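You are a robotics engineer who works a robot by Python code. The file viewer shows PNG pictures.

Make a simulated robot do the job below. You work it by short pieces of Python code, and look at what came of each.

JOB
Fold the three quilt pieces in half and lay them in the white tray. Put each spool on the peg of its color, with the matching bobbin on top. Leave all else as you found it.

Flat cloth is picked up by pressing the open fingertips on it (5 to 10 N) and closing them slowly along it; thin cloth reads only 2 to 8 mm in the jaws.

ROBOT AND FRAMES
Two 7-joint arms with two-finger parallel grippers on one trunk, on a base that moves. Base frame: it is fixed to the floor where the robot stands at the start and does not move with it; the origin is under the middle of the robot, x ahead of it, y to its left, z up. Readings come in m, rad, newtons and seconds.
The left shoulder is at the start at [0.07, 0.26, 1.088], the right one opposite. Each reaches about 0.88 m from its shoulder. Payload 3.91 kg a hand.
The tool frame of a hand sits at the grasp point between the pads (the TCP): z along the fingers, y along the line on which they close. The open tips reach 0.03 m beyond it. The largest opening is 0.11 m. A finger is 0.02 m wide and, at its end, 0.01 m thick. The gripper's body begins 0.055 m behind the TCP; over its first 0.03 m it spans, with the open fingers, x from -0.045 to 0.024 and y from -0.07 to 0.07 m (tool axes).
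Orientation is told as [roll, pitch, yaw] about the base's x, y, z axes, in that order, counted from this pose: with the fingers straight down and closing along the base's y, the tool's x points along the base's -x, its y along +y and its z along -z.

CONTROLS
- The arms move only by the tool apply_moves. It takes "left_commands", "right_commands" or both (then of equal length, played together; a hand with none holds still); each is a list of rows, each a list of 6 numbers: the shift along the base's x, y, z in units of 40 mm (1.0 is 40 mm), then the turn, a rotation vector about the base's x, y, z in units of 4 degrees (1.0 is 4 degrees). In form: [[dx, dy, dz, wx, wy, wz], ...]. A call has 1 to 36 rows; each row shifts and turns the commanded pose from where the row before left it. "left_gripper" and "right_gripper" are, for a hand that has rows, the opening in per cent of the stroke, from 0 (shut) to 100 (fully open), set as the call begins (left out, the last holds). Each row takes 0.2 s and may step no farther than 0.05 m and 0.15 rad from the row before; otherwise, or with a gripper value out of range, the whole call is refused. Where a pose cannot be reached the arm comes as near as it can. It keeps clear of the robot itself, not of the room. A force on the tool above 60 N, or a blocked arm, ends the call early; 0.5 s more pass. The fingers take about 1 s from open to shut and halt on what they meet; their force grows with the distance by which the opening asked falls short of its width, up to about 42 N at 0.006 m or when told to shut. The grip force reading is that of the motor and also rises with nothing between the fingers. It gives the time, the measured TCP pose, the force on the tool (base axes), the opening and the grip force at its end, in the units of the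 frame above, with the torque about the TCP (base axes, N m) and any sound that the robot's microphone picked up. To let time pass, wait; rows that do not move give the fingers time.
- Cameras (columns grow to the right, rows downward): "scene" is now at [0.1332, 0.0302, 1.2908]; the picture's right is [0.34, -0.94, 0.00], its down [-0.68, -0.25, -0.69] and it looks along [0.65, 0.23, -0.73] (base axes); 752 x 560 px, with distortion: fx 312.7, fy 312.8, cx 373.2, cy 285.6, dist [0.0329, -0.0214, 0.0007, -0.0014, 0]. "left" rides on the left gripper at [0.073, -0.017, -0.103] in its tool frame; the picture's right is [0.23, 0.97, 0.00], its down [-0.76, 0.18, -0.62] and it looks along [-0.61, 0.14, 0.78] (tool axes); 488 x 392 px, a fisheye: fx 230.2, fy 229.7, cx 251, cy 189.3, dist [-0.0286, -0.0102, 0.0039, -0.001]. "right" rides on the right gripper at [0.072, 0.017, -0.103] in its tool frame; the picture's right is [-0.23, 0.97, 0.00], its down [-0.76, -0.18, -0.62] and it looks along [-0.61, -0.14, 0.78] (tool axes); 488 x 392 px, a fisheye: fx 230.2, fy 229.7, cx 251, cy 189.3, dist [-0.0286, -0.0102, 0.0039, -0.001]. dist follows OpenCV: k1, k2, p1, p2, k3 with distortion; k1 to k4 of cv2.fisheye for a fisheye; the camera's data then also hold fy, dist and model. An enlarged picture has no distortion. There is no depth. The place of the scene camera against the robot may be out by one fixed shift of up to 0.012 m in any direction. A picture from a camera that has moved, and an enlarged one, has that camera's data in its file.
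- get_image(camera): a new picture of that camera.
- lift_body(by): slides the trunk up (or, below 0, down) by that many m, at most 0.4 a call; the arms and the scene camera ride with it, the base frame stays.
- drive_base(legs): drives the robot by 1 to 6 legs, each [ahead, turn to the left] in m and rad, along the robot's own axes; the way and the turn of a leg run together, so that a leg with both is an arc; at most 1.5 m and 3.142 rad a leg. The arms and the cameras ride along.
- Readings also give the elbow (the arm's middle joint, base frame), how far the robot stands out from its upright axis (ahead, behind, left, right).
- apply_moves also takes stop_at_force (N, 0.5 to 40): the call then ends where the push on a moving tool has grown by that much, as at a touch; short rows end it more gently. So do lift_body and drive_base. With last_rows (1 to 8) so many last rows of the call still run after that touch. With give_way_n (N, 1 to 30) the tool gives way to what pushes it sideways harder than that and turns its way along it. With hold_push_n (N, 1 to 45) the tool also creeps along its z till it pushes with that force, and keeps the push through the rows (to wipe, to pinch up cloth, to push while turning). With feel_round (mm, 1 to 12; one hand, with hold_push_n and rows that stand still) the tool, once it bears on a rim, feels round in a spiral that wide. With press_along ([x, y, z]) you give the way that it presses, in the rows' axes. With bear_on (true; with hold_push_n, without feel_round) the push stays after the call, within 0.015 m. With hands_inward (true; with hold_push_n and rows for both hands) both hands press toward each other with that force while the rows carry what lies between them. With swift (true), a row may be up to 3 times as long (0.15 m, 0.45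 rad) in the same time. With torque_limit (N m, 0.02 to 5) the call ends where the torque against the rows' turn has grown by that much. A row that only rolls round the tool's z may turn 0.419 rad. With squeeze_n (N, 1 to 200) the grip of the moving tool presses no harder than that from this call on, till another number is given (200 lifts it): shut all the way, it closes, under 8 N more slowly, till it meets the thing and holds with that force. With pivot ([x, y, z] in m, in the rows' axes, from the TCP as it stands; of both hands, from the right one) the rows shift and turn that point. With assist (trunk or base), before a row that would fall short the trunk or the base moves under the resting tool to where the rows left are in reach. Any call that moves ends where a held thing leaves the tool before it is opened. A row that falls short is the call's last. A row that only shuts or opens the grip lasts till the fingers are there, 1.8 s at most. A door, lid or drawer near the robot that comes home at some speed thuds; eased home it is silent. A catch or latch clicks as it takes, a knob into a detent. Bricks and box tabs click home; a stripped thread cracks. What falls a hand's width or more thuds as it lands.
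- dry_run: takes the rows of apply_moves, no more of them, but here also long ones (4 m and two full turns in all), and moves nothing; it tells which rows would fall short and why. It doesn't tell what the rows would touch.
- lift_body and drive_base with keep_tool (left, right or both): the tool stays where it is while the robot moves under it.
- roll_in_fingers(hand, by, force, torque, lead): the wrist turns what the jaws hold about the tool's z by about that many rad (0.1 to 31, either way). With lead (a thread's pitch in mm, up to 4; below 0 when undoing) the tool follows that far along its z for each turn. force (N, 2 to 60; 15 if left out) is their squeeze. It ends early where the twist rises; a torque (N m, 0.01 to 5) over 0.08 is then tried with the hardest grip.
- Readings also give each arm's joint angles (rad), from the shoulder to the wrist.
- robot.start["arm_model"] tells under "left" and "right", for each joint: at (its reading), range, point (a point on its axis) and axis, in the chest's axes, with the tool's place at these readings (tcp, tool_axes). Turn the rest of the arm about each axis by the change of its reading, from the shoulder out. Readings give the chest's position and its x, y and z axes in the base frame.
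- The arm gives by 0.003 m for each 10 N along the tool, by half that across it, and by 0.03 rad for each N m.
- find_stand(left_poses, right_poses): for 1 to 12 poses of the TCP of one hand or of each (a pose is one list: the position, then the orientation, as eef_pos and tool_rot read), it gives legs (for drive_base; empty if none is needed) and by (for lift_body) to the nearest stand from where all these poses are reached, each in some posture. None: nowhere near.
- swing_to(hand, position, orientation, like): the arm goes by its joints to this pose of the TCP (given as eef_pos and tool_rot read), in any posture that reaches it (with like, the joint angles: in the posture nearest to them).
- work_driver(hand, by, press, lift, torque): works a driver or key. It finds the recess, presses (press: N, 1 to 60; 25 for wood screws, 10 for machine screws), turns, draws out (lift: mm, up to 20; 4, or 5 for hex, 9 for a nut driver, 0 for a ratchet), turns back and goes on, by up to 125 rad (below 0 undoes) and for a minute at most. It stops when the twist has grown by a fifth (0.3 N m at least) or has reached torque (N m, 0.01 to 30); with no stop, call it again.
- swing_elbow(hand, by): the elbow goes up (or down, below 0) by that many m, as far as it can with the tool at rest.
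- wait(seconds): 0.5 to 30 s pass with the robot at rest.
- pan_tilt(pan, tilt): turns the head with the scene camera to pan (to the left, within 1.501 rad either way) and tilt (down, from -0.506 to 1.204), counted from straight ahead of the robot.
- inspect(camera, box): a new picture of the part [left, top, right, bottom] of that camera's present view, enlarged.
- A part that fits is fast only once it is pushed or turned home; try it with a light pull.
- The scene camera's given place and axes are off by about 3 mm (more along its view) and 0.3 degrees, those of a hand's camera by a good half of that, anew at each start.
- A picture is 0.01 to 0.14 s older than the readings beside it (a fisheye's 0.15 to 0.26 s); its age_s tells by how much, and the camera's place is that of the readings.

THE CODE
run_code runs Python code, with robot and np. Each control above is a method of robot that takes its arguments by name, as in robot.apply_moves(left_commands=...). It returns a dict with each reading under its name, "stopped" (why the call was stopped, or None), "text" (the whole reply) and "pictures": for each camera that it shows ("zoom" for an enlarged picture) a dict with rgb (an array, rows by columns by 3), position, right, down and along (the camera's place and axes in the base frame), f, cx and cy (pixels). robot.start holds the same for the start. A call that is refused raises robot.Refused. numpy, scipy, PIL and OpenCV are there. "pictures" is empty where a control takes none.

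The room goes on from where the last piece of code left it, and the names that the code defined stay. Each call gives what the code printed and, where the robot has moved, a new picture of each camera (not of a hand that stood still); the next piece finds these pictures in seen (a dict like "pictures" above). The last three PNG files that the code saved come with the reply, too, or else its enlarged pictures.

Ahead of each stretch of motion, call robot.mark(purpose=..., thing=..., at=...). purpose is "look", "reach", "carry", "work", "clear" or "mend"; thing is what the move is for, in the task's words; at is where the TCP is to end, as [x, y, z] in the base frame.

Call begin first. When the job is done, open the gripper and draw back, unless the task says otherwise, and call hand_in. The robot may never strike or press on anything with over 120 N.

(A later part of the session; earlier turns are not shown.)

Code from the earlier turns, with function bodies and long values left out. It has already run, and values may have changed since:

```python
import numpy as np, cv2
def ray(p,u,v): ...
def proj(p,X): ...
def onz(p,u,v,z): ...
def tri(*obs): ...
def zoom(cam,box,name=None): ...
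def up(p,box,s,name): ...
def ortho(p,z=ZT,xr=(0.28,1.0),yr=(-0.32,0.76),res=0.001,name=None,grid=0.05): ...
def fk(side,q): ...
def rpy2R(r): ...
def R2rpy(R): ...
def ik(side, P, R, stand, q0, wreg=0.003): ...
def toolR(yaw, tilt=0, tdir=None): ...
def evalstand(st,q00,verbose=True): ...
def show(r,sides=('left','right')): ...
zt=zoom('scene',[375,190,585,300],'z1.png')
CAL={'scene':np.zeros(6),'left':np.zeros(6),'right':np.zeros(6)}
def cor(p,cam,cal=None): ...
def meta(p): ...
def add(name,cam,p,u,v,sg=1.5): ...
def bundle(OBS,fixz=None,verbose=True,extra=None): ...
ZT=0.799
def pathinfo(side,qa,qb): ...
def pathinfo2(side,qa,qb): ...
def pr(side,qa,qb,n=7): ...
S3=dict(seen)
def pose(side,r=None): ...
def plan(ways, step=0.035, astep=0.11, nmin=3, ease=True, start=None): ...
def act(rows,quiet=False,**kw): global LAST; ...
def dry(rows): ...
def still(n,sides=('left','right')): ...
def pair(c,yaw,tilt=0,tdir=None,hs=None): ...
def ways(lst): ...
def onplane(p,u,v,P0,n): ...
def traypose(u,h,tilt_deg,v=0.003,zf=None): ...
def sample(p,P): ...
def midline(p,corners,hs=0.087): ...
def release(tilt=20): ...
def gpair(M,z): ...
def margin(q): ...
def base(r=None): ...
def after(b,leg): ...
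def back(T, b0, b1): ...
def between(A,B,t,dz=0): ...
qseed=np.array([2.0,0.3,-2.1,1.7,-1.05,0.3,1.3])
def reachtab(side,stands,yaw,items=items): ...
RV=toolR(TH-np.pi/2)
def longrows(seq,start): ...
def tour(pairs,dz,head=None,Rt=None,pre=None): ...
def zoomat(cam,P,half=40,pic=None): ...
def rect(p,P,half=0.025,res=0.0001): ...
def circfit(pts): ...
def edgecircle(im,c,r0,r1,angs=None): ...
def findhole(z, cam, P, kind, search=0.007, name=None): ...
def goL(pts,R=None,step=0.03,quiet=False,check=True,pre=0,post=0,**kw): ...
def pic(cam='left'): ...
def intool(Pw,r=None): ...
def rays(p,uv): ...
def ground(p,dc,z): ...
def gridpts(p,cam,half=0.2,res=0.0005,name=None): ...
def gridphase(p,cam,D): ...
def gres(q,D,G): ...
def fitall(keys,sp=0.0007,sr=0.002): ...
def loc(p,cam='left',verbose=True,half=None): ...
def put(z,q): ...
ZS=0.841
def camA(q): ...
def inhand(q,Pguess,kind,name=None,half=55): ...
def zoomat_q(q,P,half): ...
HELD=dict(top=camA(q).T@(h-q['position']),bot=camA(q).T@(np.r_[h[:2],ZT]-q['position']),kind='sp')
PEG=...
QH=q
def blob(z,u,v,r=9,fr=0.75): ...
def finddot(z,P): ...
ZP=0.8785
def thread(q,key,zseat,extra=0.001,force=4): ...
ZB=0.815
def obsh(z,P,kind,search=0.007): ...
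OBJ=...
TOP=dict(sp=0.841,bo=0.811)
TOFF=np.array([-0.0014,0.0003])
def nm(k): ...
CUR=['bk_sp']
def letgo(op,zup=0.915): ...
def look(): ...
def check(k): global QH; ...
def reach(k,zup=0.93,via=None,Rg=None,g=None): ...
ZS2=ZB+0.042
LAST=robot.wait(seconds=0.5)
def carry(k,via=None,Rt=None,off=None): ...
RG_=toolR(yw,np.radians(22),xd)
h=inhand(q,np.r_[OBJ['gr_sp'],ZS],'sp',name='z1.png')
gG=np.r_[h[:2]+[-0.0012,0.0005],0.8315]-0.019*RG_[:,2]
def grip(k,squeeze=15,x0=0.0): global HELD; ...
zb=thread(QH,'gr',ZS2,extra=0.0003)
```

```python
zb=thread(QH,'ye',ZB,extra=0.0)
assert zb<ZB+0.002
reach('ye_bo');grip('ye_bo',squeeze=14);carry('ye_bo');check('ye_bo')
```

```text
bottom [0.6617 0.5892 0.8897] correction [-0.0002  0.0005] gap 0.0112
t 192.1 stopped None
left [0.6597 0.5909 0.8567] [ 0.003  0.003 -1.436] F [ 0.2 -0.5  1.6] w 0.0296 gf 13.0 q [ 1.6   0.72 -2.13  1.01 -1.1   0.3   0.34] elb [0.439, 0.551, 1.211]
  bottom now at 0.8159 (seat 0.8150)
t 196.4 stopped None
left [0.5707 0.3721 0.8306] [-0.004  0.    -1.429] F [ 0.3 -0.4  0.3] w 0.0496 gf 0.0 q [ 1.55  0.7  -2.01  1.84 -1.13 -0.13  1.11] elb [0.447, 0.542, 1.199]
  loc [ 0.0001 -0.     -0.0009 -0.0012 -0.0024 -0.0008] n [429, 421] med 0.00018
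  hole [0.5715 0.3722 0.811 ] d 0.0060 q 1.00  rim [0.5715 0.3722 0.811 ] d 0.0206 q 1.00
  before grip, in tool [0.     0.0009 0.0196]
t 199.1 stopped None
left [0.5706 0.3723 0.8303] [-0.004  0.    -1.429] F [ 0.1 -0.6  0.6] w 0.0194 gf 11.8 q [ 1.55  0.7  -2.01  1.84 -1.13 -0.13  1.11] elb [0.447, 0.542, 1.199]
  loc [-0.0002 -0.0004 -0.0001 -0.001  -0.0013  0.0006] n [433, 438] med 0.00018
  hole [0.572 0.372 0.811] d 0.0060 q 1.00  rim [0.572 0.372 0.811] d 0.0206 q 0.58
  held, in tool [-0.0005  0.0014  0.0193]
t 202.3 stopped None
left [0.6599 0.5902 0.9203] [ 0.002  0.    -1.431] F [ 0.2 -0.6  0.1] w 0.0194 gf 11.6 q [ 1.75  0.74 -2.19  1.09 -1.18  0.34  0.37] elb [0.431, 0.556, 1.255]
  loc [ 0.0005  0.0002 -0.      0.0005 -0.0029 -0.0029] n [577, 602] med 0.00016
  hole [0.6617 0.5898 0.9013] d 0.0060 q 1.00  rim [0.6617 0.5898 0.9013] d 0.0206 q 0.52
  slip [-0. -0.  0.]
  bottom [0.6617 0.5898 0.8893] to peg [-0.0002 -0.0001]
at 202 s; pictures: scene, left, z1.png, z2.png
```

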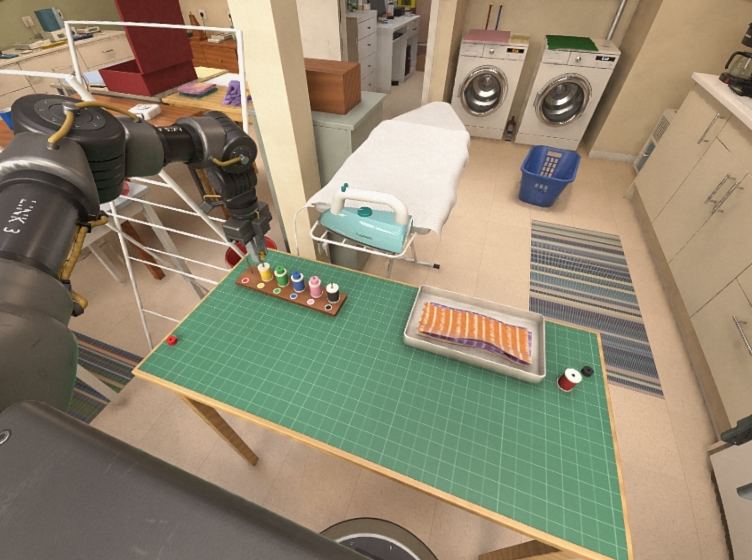

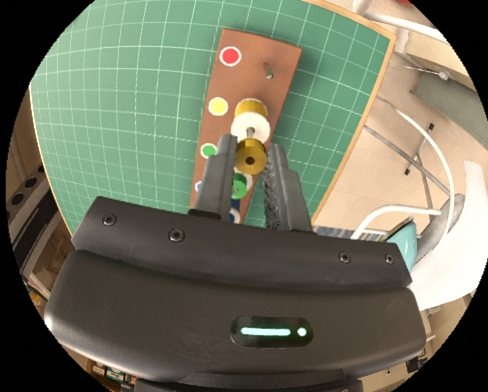

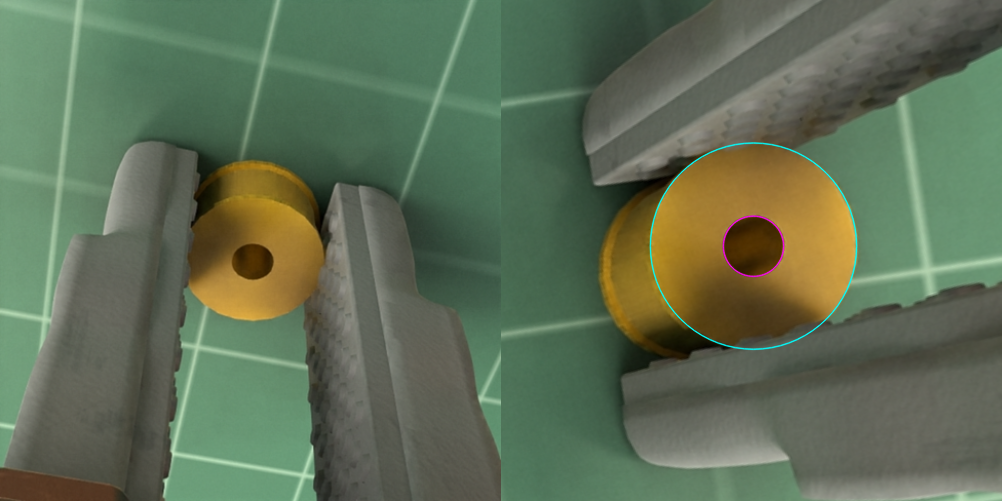

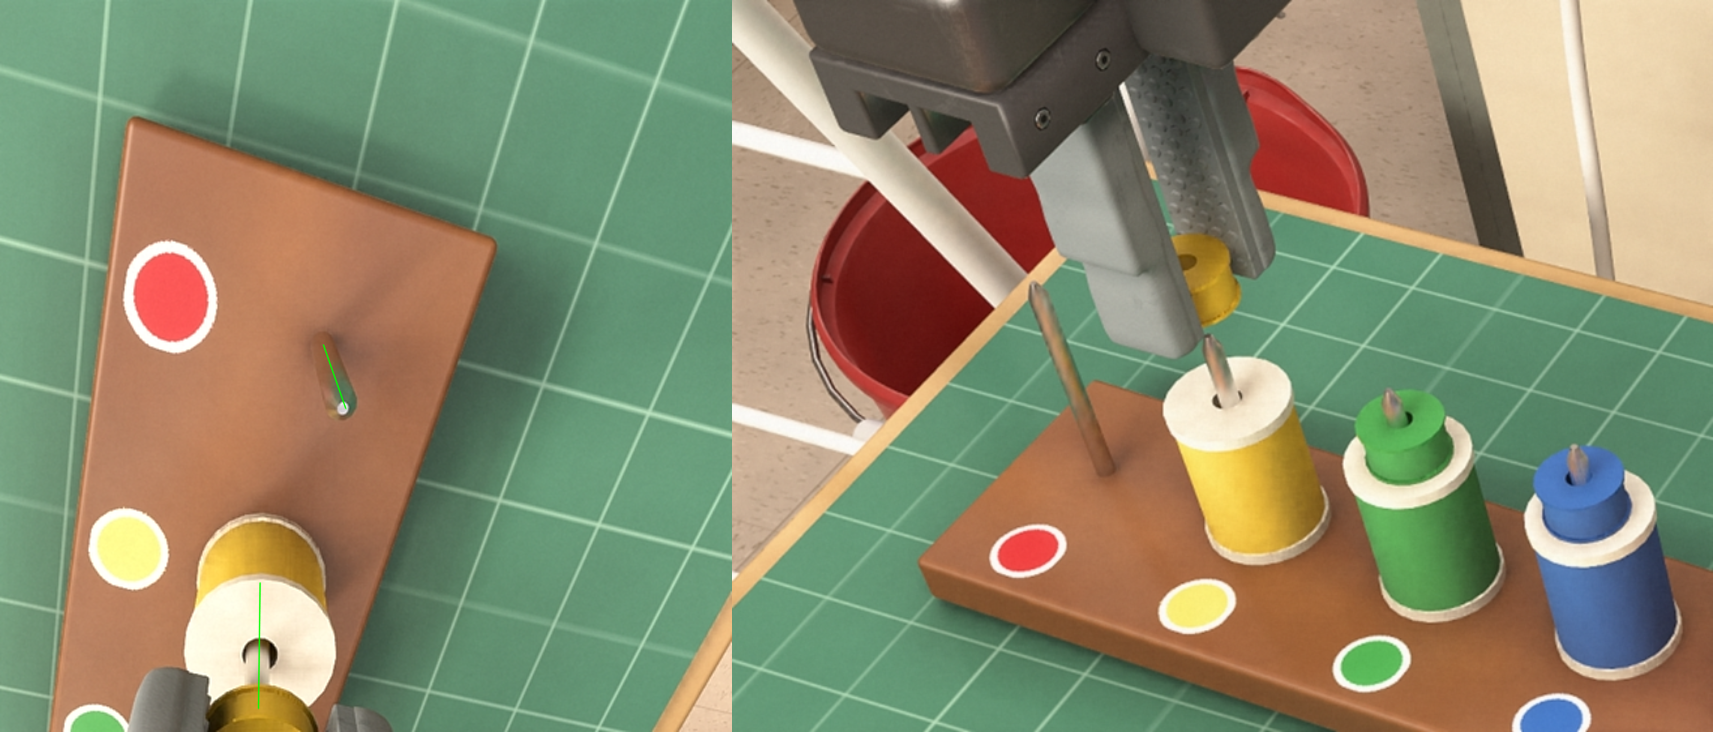

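```python
zb=thread(QH,'ye',ZS2,extra=0.0)
assert zb<ZS2+0.002
CAL['right']=np.array([-0.0006,0.0006,0.0001,-0.0004,0.0022,0.0003])
qr_=loc(S3['right'],'right')
a_,_,_=findhole(qr_,'id',np.array([0.727,-0.158,ZS]),'sp',search=0.01)
print('bk_bo',onz(qr_,106,103,0.811),'scene',onz(cor(zt,'scene'),660,334,0.811),'red spool scene',onz(cor(zt,'scene'),617,338,ZS))
OBJ['re_sp']=list(a_[:2]);OBJ['bk_bo']=list(onz(qr_,106,103,0.811)[:2])
b0=base();print(b0)
for leg in ([0,-0.57],[0.02,-0.55],[0.04,-0.52],[0.045,-0.50]):
    b1=after(b0,leg)
    B=np.array(OBJ['bk_bo'])+TOFF;S=np.array(OBJ['re_sp'])+TOFF;K=PEG['bk']+TOFF
    seq=[np.r_[B,0.905],np.r_[B,0.828],np.r_[B,0.88],np.r_[(B+K)/2,0.928],np.r_[K,0.928],np.r_[K,0.885],np.r_[K,0.93],np.r_[(S+K)/2,0.93],np.r_[S,0.9],np.r_[S,0.84],np.r_[S,0.93]]
    p0,R=pose('left')
    seq=[(p0+[0,0,0.04],R)]+[back((P,RV),b0,b1) for P in seq]
    print(leg,b1,seq[1][0],robot.dry_run(left_commands=longrows(seq,pose('left')))['text'])
    for nme,P in (('bob',np.r_[B,0.83]),('peg',np.r_[K,0.928])):
        q_,e,ps=ik('left',P,RV,(*b1,1.22),qseed);print('    ',nme,round(e,4),q_.round(2))
```

```text
bottom [0.6617 0.5898 0.8893] correction [-0.0002 -0.0001] gap 0.0108
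t 204.3 stopped None
left [0.6596 0.5896 0.8883] [ 0.002  0.    -1.429] F [ 0.2 -0.5  0.1] w 0.0194 gf 11.8 q [ 1.68  0.74 -2.18  1.07 -1.13  0.32  0.37] elb [0.435, 0.554, 1.235]
  bottom now at 0.8573 (seat 0.8570)
  loc [-0.0006  0.001   0.0044  0.0042  0.0005 -0.0012] n [228, 193] med 0.00017
  hole [ 0.7256 -0.157   0.841 ] d 0.0051 q 0.41  rim [ 0.7249 -0.1569  0.841 ] d 0.0303 q 0.38
bk_bo [ 0.7726 -0.1975  0.811 ] scene [ 0.7818 -0.1927  0.811 ] red spool scene [ 0.7287 -0.1549  0.841 ]
[0.1445 0.0105 0.1486]
[0, -0.57] [ 0.1445  0.0105 -0.4214] [0.7842 0.1738 0.905 ] every row is in reach
     bob 0.0003 [ 1.53 -0.22 -2.48  0.64 -0.89  0.65  1.68]
     peg 0.0004 [ 2.35  1.52 -2.49  1.97 -1.43 -0.02  0.99]
[0.02, -0.55] [ 0.1641  0.008  -0.4014] [0.7693 0.1529 0.905 ] every row is in reach
     bob 0.0002 [ 1.53 -0.21 -2.36  0.71 -0.97  0.53  1.65]
     peg 0.0023 [ 2.38  1.52 -2.53  2.03 -1.43 -0.03  1.03]
[0.04, -0.52] [ 0.1838  0.0061 -0.3714] [0.7553 0.1259 0.905 ] every row is in reach
     bob 0.0002 [ 1.54 -0.22 -2.29  0.77 -1.01  0.46  1.65]
     peg 0.0004 [ 2.35  1.52 -2.49  2.09 -1.43 -0.04  1.06]
[0.045, -0.5] [ 0.1888  0.006  -0.3514] [0.753  0.1114 0.905 ] every row is in reach
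     bob 0.0002 [ 1.53 -0.25 -2.3   0.76 -1.    0.47  1.66]
     peg 0.0001 [ 2.12  1.5  -2.26  2.1  -1.43 -0.04  1.07]
at 204 s; pictures: scene, left
```

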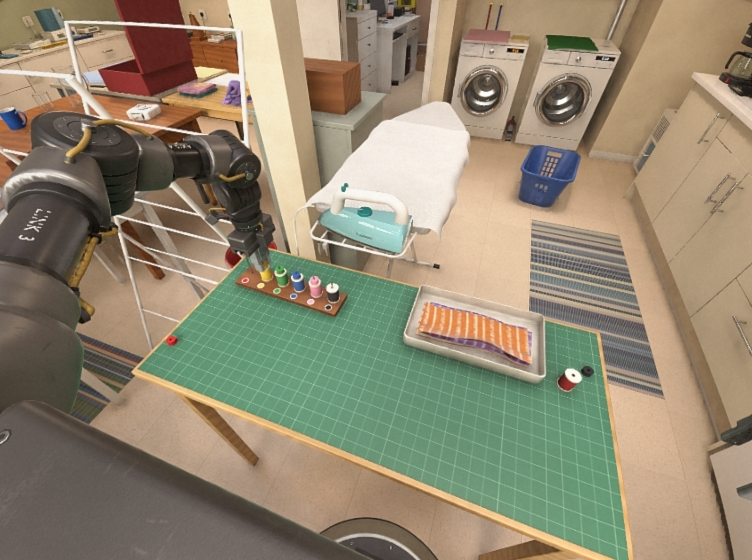

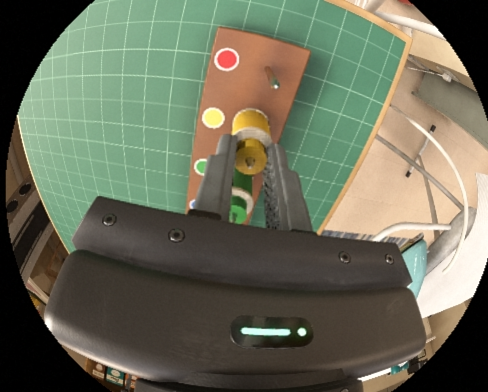

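```python
OBJ['bk_bo']=[0.776,-0.196];OBJ['re_sp']=[0.726,-0.1565]
for leg in ([0,-0.54],[0,-0.51],[0.03,-0.48],[0.03,-0.45],[0.045,-0.44]):
    b1=after(b0,leg)
    B=np.array(OBJ['bk_bo'])+[0.006,-0.008];S=np.array(OBJ['re_sp'])+TOFF;K=PEG['bk']+[-0.005,0.008]
    seq=[np.r_[B,0.905],np.r_[B,0.826],np.r_[B,0.88],np.r_[(B+K)/2,0.928],np.r_[K,0.94],np.r_[K,0.885],np.r_[K,0.94],np.r_[(S+K)/2,0.93],np.r_[S,0.9],np.r_[S,0.84],np.r_[S,0.93]]
    p0,R=pose('left')
    seq=[(p0+[0,0,0.04],R)]+[back((P,RV),b0,b1) for P in seq]
    print(leg,b1,robot.dry_run(left_commands=longrows(seq,pose('left')))['text'][:130])
```

```text
[0, -0.54] [ 0.1445  0.0105 -0.3914] left hand would fall short: row 3, 4 (row 3: joint 3 at its end (1 is at the shoulder); short by 0.04 m and 0.0 rad; another postu
[0, -0.51] [ 0.1445  0.0105 -0.3614] left hand would fall short: row 2, 3, 4 (row 2: joint 3 at its end (1 is at the shoulder); short by 0.008 m and 0.0 rad; another p
[0.03, -0.48] [ 0.1741  0.0078 -0.3314] left hand would fall short: row 3 (row 3: joint 2, 3 at its end (1 is at the shoulder); short by 0.01 m and 0.0 rad; another postu
[0.03, -0.45] [ 0.1742  0.0082 -0.3014] left hand would fall short: row 3, 4 (row 3: joint 2, 3 at its end (1 is at the shoulder); short by 0.05 m and 0.0 rad; another po
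[0.045, -0.44] [ 0.189   0.0073 -0.2914] left hand would fall short: row 3 (row 3: joint 2, 3 at its end (1 is at the shoulder); short by 0.02 m and 0.0 rad; another postu
at 204 s; pictures: scene
```

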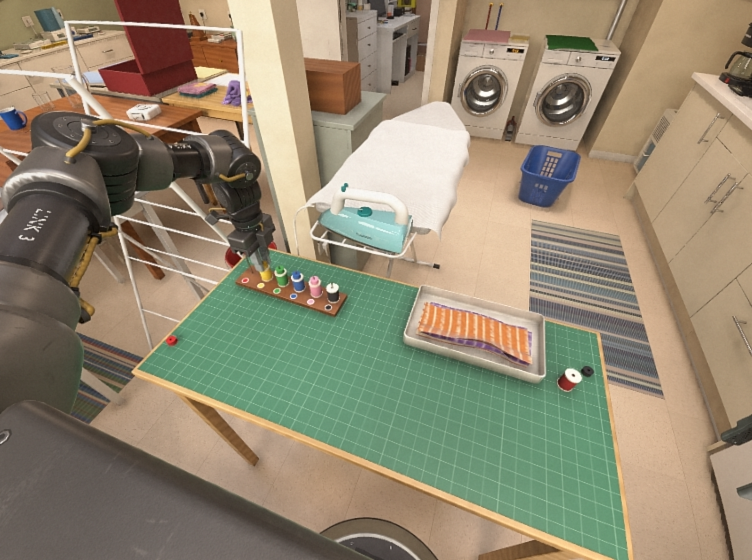

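```python
for leg in ([0.04,-0.52],[0.045,-0.50],[0.045,-0.48],[0.055,-0.48],[0.03,-0.52]):
    b1=after(b0,leg)
    B=np.array(OBJ['bk_bo'])+[0.006,-0.008];S=np.array(OBJ['re_sp'])+TOFF;K=PEG['bk']+[-0.005,0.008]
    seq=[np.r_[B,0.905],np.r_[B,0.826],np.r_[B,0.88],np.r_[(B+K)/2,0.928],np.r_[K,0.935],np.r_[K,0.885],np.r_[K,0.935],np.r_[(S+K)/2,0.93],np.r_[S,0.9],np.r_[S,0.84],np.r_[S,0.93]]
    p0,R=pose('left')
    seq=[(p0+[0,0,0.04],R)]+[back((P,RV),b0,b1) for P in seq]
    print(leg,b1,robot.dry_run(left_commands=longrows(seq,pose('left')))['text'][:130])
```

```text
[0.04, -0.52] [ 0.1838  0.0061 -0.3714] left hand would fall short: row 6, 8 (row 6: joint 3, 5 at its end (1 is at the shoulder); short by 0.006 m and 0.0 rad; another p
[0.045, -0.5] [ 0.1888  0.006  -0.3514] every row is in reach
[0.045, -0.48] [ 0.1889  0.0064 -0.3314] every row is in reach
[0.055, -0.48] [ 0.1987  0.0055 -0.3314] every row is in reach
[0.03, -0.52] [ 0.174   0.0072 -0.3714] every row is in reach
at 204 s; pictures: scene
```

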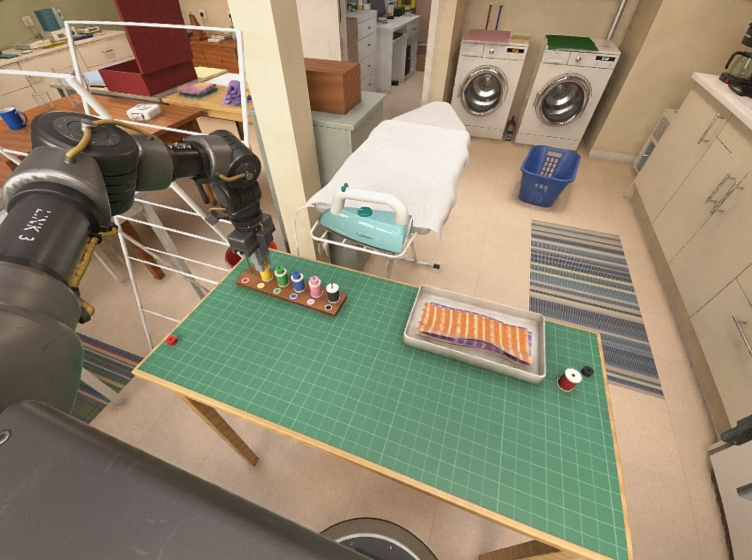

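```python
LEG2=[0.05,-0.485];b0=base();b1=after(b0,LEG2)
B=np.array(OBJ['bk_bo'])+TOFF
T=back((np.r_[B,0.912],RV),b0,b1);print(T[0],b1)
p0,R=pose('left');e=(T[0]-p0)[:2];e/=np.linalg.norm(e)
pts=[(np.r_[p0[:2],0.914],R),(np.r_[p0[:2]+0.03*e,0.932],R),(np.r_[(p0[:2]+T[0][:2])/2,0.935],between((p0,R),T,0.5)[1]),T]
rows=plan({'left':pts},step=0.036);t=dry(rows);assert 'every row' in t
robot.mark(purpose='clear',thing='yellow bobbin',at=list(pts[0][0]))
act(still(2,('left',)),left_gripper=45,quiet=True)
robot.mark(purpose='reach',thing='black bobbin',at=[B[0],B[1],0.831]);CUR[0]='bk_bo'
act(rows)
LAST=robot.drive_base(legs=[LEG2]);show(LAST);print(base())
q=look();h=inhand(q,np.r_[OBJ['bk_bo'],0.811],'bo',name='z1.png',half=35);h2=inhand(q,np.r_[OBJ['re_sp'],ZS],'sp',name='z2.png',half=45)
```

```text
[0.7523 0.103  0.912 ] [ 0.1938  0.0059 -0.3364]
dry: every row is in reach
t 209.2 stopped None
left [0.7525 0.1037 0.9121] [-0.002  0.002 -0.946] F [ 0.2 -0.3  0.3] w 0.0493 gf 0.0 q [ 1.63 -0.21 -2.01  0.78 -1.28  0.36  1.51] elb [0.551, 0.226, 1.227]
t 211.1 stopped None
left [ 0.7772 -0.1926  0.9117] [ 0.     0.    -1.428] F [ 0.4 -0.6 -0.1] w 0.0493 gf 0.0 q [ 1.63 -0.21 -2.01  0.79 -1.28  0.35  1.52] elb [0.655, 0.009, 1.227]
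right [ 0.429  -0.455   1.0309] [-0.002  0.002  1.232] F [ 0.   0.  -0.5] w 0.0551 gf 0.1 q [ 2.27  0.98 -2.2   2.4  -1.28  0.22  1.34] elb [0.256, -0.609, 1.354]
[ 0.1951  0.0063 -0.3322]
  loc [-0.0018  0.0005  0.0006  0.0021  0.0001  0.0023] n [466, 470] med 0.00019
  hole [ 0.778  -0.1951  0.811 ] d 0.0060 q 1.00  rim [ 0.778  -0.1951  0.811 ] d 0.0206 q 0.98
  hole [ 0.7255 -0.1569  0.841 ] d 0.0070 q 1.00  rim [ 0.7255 -0.1569  0.841 ] d 0.0300 q 0.97
at 211 s; pictures: scene, right, left, z1.png, z2.png
```

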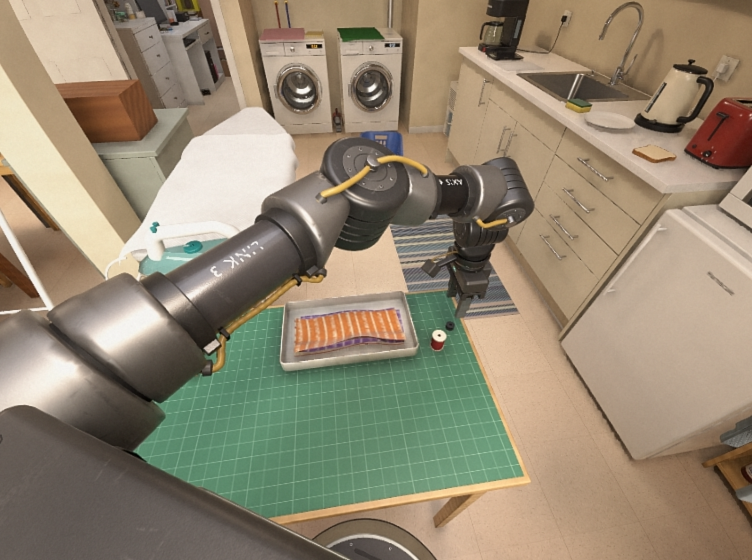

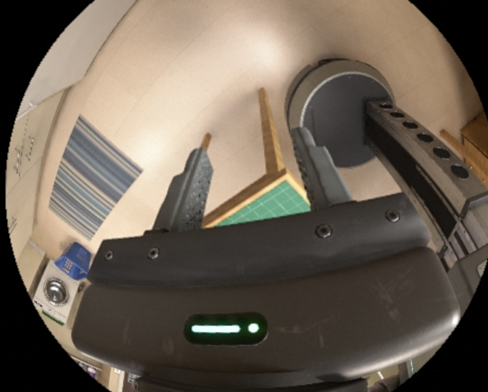

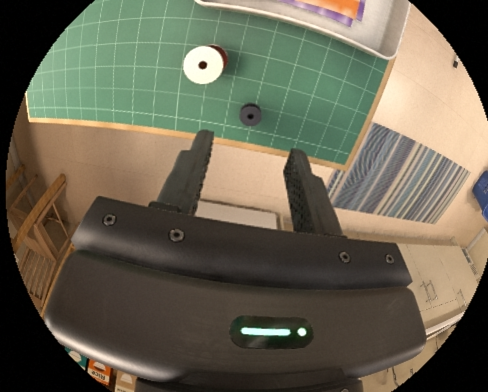

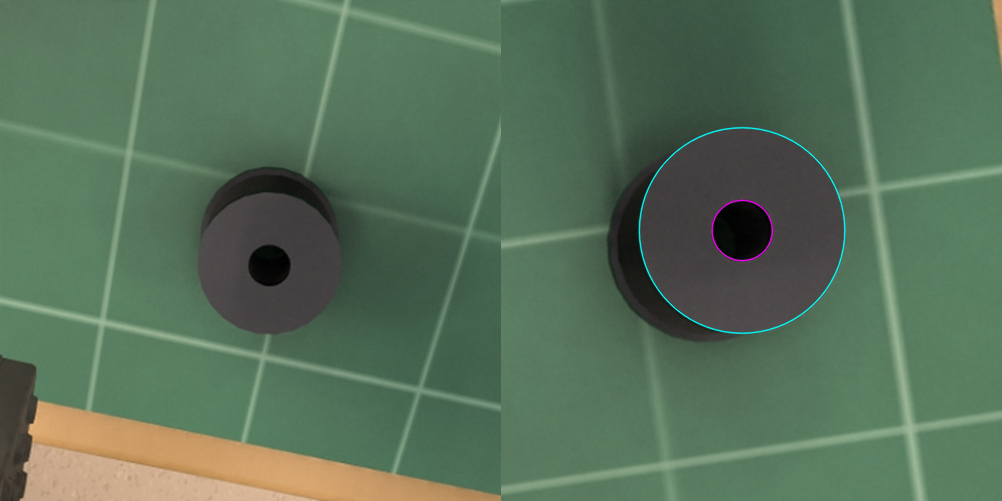

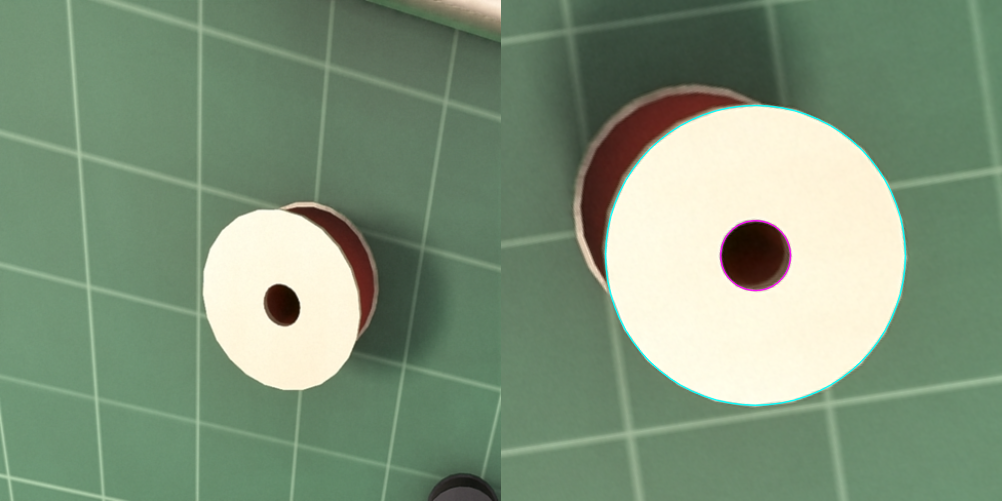

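```python
OBJ['bk_bo']=list(h[:2]);OBJ['re_sp']=list(h2[:2])
goL([np.r_[h[:2]+[-0.0003,0.0004],0.8312]],step=0.022)
grip('bk_bo',squeeze=14)
p0,R=pose('left');off=HELD['off'];tg=np.r_[PEG['bk'],ZP+0.010]+off;e=(tg-p0)[:2];e/=np.linalg.norm(e)
pts=[p0+[0,0,0.055],np.r_[p0[:2]+e*0.05,tg[2]+0.002],np.r_[tg[:2]-e*0.025,tg[2]+0.004],tg]
robot.mark(purpose='carry',thing='black bobbin',at=[tg[0],tg[1],off[2]+ZS2])
goL([(p,R) for p in pts],step=0.032,post=2)
check('bk_bo')
```

```text
t 212.8 stopped None
left [ 0.7771 -0.1951  0.8314] [ 0.     0.    -1.428] F [-0.1 -0.8  0.3] w 0.0493 gf 0.0 q [ 1.46 -0.29 -2.13  0.57 -1.18  0.37  1.44] elb [0.634, -0.012, 1.165]
  loc [-0.0009  0.0004  0.0001  0.001  -0.0013  0.0012] n [359, 371] med 0.00019
  hole [ 0.7777 -0.1949  0.811 ] d 0.0060 q 1.00  rim [ 0.7777 -0.1949  0.811 ] d 0.0205 q 0.89
  before grip, in tool [0.0001 0.0006 0.0204]
t 215.5 stopped None
left [ 0.7776 -0.1948  0.8315] [-0.002  0.002 -1.429] F [ 0.  -0.6  0.3] w 0.0191 gf 11.7 q [ 1.46 -0.3  -2.13  0.56 -1.18  0.38  1.44] elb [0.633, -0.013, 1.165]
  loc [-0.0009 -0.0003  0.0001  0.0009 -0.0006  0.0012] n [374, 379] med 0.00020
  hole [ 0.7782 -0.1942  0.811 ] d 0.0060 q 1.00  rim [ 0.7781 -0.1939  0.811 ] d 0.0210 q 0.53
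  held, in tool [0.0005 0.0007 0.0205]
t 220.7 stopped None
left [0.682  0.3903 0.9206] [-0.002  0.002 -1.429] F [ 0.1 -0.6  0.3] w 0.0191 gf 11.3 q [ 1.93  1.48 -2.1   2.1  -1.41 -0.05  1.09] elb [0.528, 0.562, 1.228]
  loc [-0.0005 -0.0008 -0.0005 -0.0009  0.0011  0.0021] n [616, 635] med 0.00018
  hole [0.683  0.3913 0.9003] d 0.0060 q 1.00  rim [0.683  0.3913 0.9003] d 0.0205 q 0.62
  slip [ 0.0001 -0.      0.    ]
  bottom [0.6829 0.3913 0.8883] to peg [ 0.0007 -0.0004]
at 221 s; pictures: scene, left, z1.png, z2.png
```

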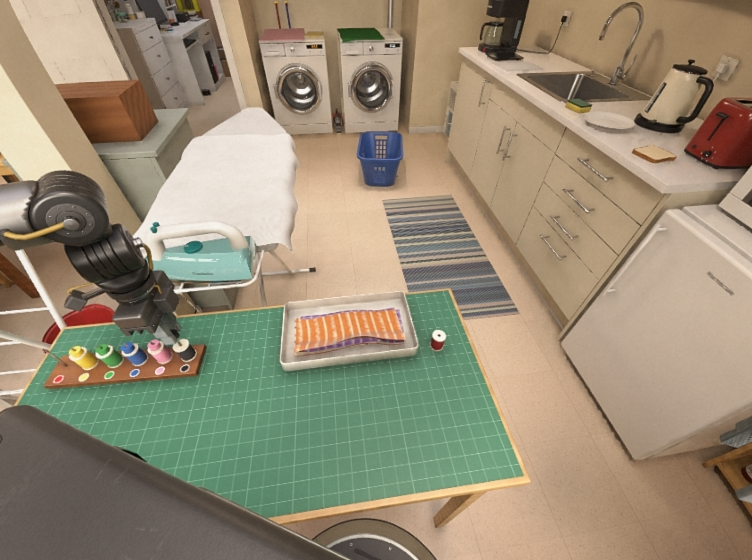

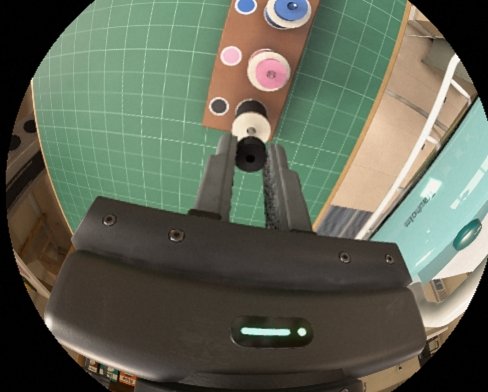

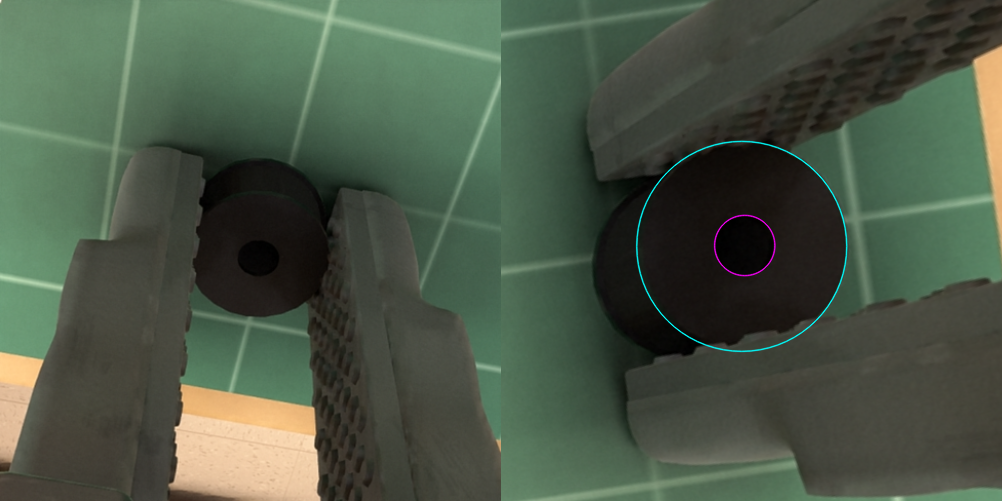

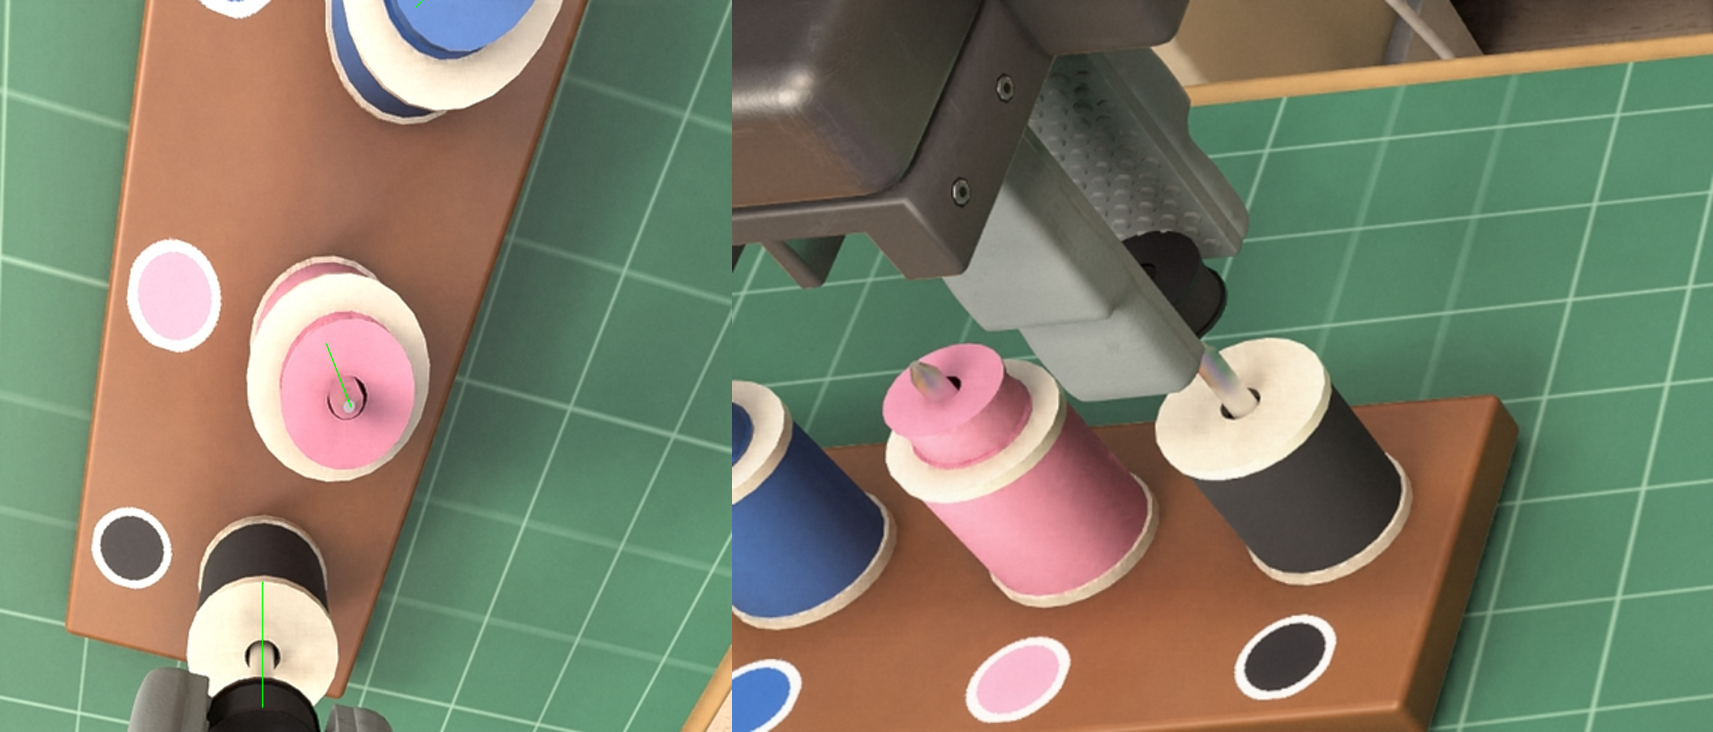

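```python
zb=thread(QH,'bk',ZS2,extra=0.0)
assert zb<ZS2+0.002
reach('re_sp',zup=0.926,g=np.r_[np.array(OBJ['re_sp'])+[-0.0006,0.0003],0.841]);grip('re_sp')
```

```text
bottom [0.6829 0.3913 0.8883] correction [ 0.0007 -0.0004] gap 0.0098
t 222.6 stopped None
left [0.6829 0.3904 0.8904] [-0.002  0.002 -1.429] F [-0.3 -0.4  0.4] w 0.0191 gf 11.1 q [ 1.84  1.45 -2.13  2.06 -1.3  -0.11  1.06] elb [0.535, 0.558, 1.223]
  bottom now at 0.8581 (seat 0.8570)
t 228.3 stopped None
left [ 0.725  -0.1577  0.8405] [ 0.002 -0.004 -1.429] F [ 0.1 -0.5 -0.1] w 0.0551 gf 0.0 q [ 1.55 -0.06 -2.02  1.21 -1.14  0.13  1.78] elb [0.684, 0.058, 1.199]
  loc [-0.0001 -0.0001 -0.0007  0.0019 -0.002  -0.0012] n [426, 381] med 0.00017
  hole [ 0.7256 -0.1569  0.841 ] d 0.0070 q 1.00  rim [ 0.7256 -0.1569  0.841 ] d 0.0300 q 0.62
  before grip, in tool [ 0.0007  0.0007 -0.0005]
t 230.8 stopped None
left [ 0.7254 -0.1569  0.8409] [ 0.002 -0.002 -1.429] F [ 0.  -0.4  0.5] w 0.0287 gf 12.8 q [ 1.55 -0.06 -2.02  1.21 -1.14  0.13  1.78] elb [0.684, 0.058, 1.199]
  loc [-0.001   0.0003  0.0002  0.0008 -0.0012  0.0001] n [437, 400] med 0.00018
  hole [ 0.7264 -0.1575  0.841 ] d 0.0071 q 1.00  rim [ 0.7264 -0.1574  0.841 ] d 0.0303 q 0.46
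  held, in tool [-0.0008  0.0009 -0.0001]
at 231 s; pictures: scene, left, z1.png
```

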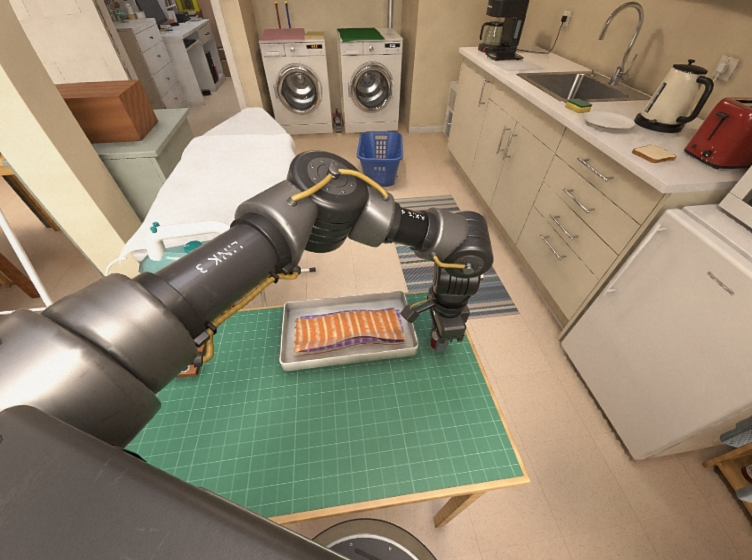

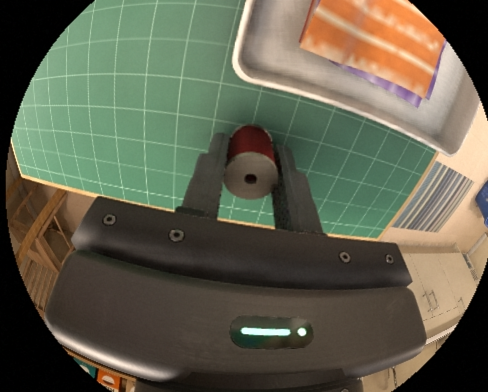

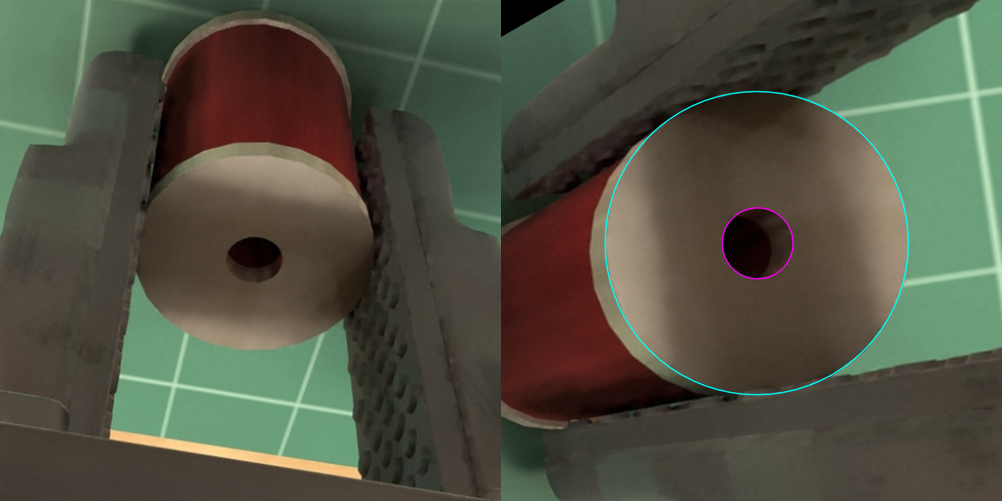

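```python
b0=base();p0,R=pose('left')
for leg in ([-0.05,0.485],[-0.04,0.50],[-0.035,0.53],[-0.03,0.57],[-0.02,0.6],[0,0.62]):
    b1=after(b0,leg)
    B=np.array(OBJ['re_bo'])+[-0.006,0.006];K=PEG['re']+[0.004,0.005]
    seq=[np.r_[K,0.94],np.r_[K,0.853],np.r_[K,0.935],np.r_[(B+K)/2,0.925],np.r_[B,0.895],np.r_[B,0.827],np.r_[B,0.89],np.r_[(B+K)/2,0.925],np.r_[K,0.93],np.r_[K,0.885],np.r_[K,0.96]]
    seq=[(p0+[0,0,0.095],R)]+[back((P,RV),b0,b1) for P in seq]
    print(leg,b1,robot.dry_run(left_commands=longrows(seq,pose('left')))['text'][:130])
    for nme,P in (('bob',np.r_[B,0.89]),('peg',np.r_[K,0.857])):
        q_,e,ps=ik('left',P,RV,(*b1,1.22),qseed);print('    ',nme,round(e,4),q_.round(2),ps[3].round(2))
```

```text
[-0.05, 0.485] [0.1453 0.0099 0.1531] every row is in reach
     bob 0.0001 [ 1.99  1.48 -2.28  1.77 -1.28 -0.02  0.25] [0.18 0.66 1.22]
     peg 0.0002 [ 1.65  0.65 -2.53  0.85 -0.84  0.6   0.4 ] [0.45 0.54 1.22]
[-0.04, 0.5] [0.1551 0.0087 0.1681] every row is in reach
     bob 0.0001 [ 1.99  1.48 -2.28  1.78 -1.28 -0.02  0.25] [0.18 0.66 1.22]
     peg 0.0002 [ 1.67  0.65 -2.53  0.89 -0.84  0.58  0.4 ] [0.45 0.54 1.22]
[-0.035, 0.53] [0.1601 0.0078 0.1981] every row is in reach
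     bob 0.0001 [ 2.02  1.43 -2.34  1.77 -1.24 -0.01  0.26] [0.18 0.66 1.23]
     peg 0.0002 [ 1.66  0.61 -2.53  0.87 -0.84  0.59  0.4 ] [0.45 0.54 1.22]
[-0.03, 0.57] [0.165  0.0069 0.2381] every row is in reach
     bob 0.0001 [ 2.05  1.35 -2.42  1.77 -1.18  0.02  0.28] [0.18 0.65 1.25]
     peg 0.0002 [ 1.64  0.55 -2.53  0.82 -0.84  0.62  0.39] [0.45 0.53 1.22]
[-0.02, 0.6] [0.1749 0.0061 0.2681] every row is in reach
     bob 0.0001 [ 2.06  1.31 -2.46  1.77 -1.14  0.04  0.29] [0.19 0.65 1.25]
     peg 0.0002 [ 1.64  0.52 -2.53  0.84 -0.84  0.62  0.39] [0.45 0.53 1.22]
[0, 0.62] [0.1946 0.0055 0.2881] every row is in reach
     bob 0.0001 [ 2.05  1.34 -2.43  1.8  -1.17  0.02  0.27] [0.18 0.65 1.25]
     peg 0.0002 [ 1.68  0.55 -2.53  0.94 -0.82  0.56  0.42] [0.45 0.54 1.23]
at 231 s; pictures: scene
```

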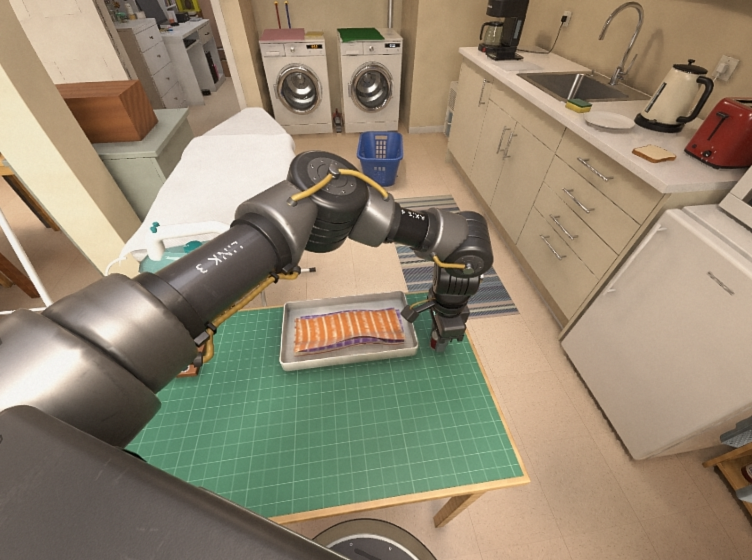

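```python
off=HELD['off'];tg=np.r_[PEG['re'],ZP+0.010]+off
robot.mark(purpose='carry',thing='red spool',at=[tg[0],tg[1],off[2]+ZB])
goL([(p0+[0,0,0.095],R)],step=0.03)
LAST=robot.drive_base(legs=[[0,0.62]]);show(LAST);print(base())
p1,R1=pose('left');e=(tg-p1)[:2];e/=np.linalg.norm(e)
# pass in front of the filled pegs
mid=np.r_[(p1[:2]+tg[:2])/2+[-0.025,0],0.94]
goL([(mid,between((p1,R1),(tg,R),0.6)[1]),(np.r_[tg[:2]-e*0.03+[-0.006,0],0.938],R),(tg,R)],step=0.032,post=2)
check('re_sp')
```

```text
t 232.2 stopped None
left [ 0.7248 -0.1567  0.9362] [ 0.002 -0.002 -1.428] F [ 0.1 -0.5  0.2] w 0.0287 gf 12.6 q [ 1.72 -0.02 -1.93  1.33 -1.25  0.23  1.84] elb [0.688, 0.071, 1.266]
t 234.7 stopped None
left [0.7212 0.1816 0.9358] [ 0.002 -0.002 -0.81 ] F [ 0.2 -0.3  0. ] w 0.0287 gf 12.4 q [ 1.72 -0.02 -1.93  1.33 -1.25  0.23  1.84] elb [0.559, 0.344, 1.265]
right [ 0.6533 -0.2332  1.0307] [-0.002  0.002  1.852] F [ 0.1 -0.2 -0.5] w 0.0551 gf 0.0 q [ 2.26  0.98 -2.2   2.4  -1.28  0.22  1.34] elb [0.602, -0.459, 1.354]
[0.1949 0.0063 0.2873]
t 238.6 stopped None
left [0.655  0.6392 0.9305] [ 0.005 -0.002 -1.426] F [ 0.3 -0.6  0.2] w 0.0287 gf 12.2 q [ 1.76  0.65 -2.24  1.   -1.17  0.42  0.24] elb [0.431, 0.564, 1.26]
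  loc [-0.0001 -0.0002 -0.0003 -0.0013  0.0007  0.0016] n [489, 508] med 0.00019
  hole [0.6569 0.6394 0.9308] d 0.0071 q 1.00  rim [0.6569 0.6393 0.9308] d 0.0302 q 0.51
  slip [ 0. -0.  0.]
  bottom [0.6571 0.6394 0.8888] to peg [-0.0012  0.0001]
at 239 s; pictures: scene, right, left, z2.png
```

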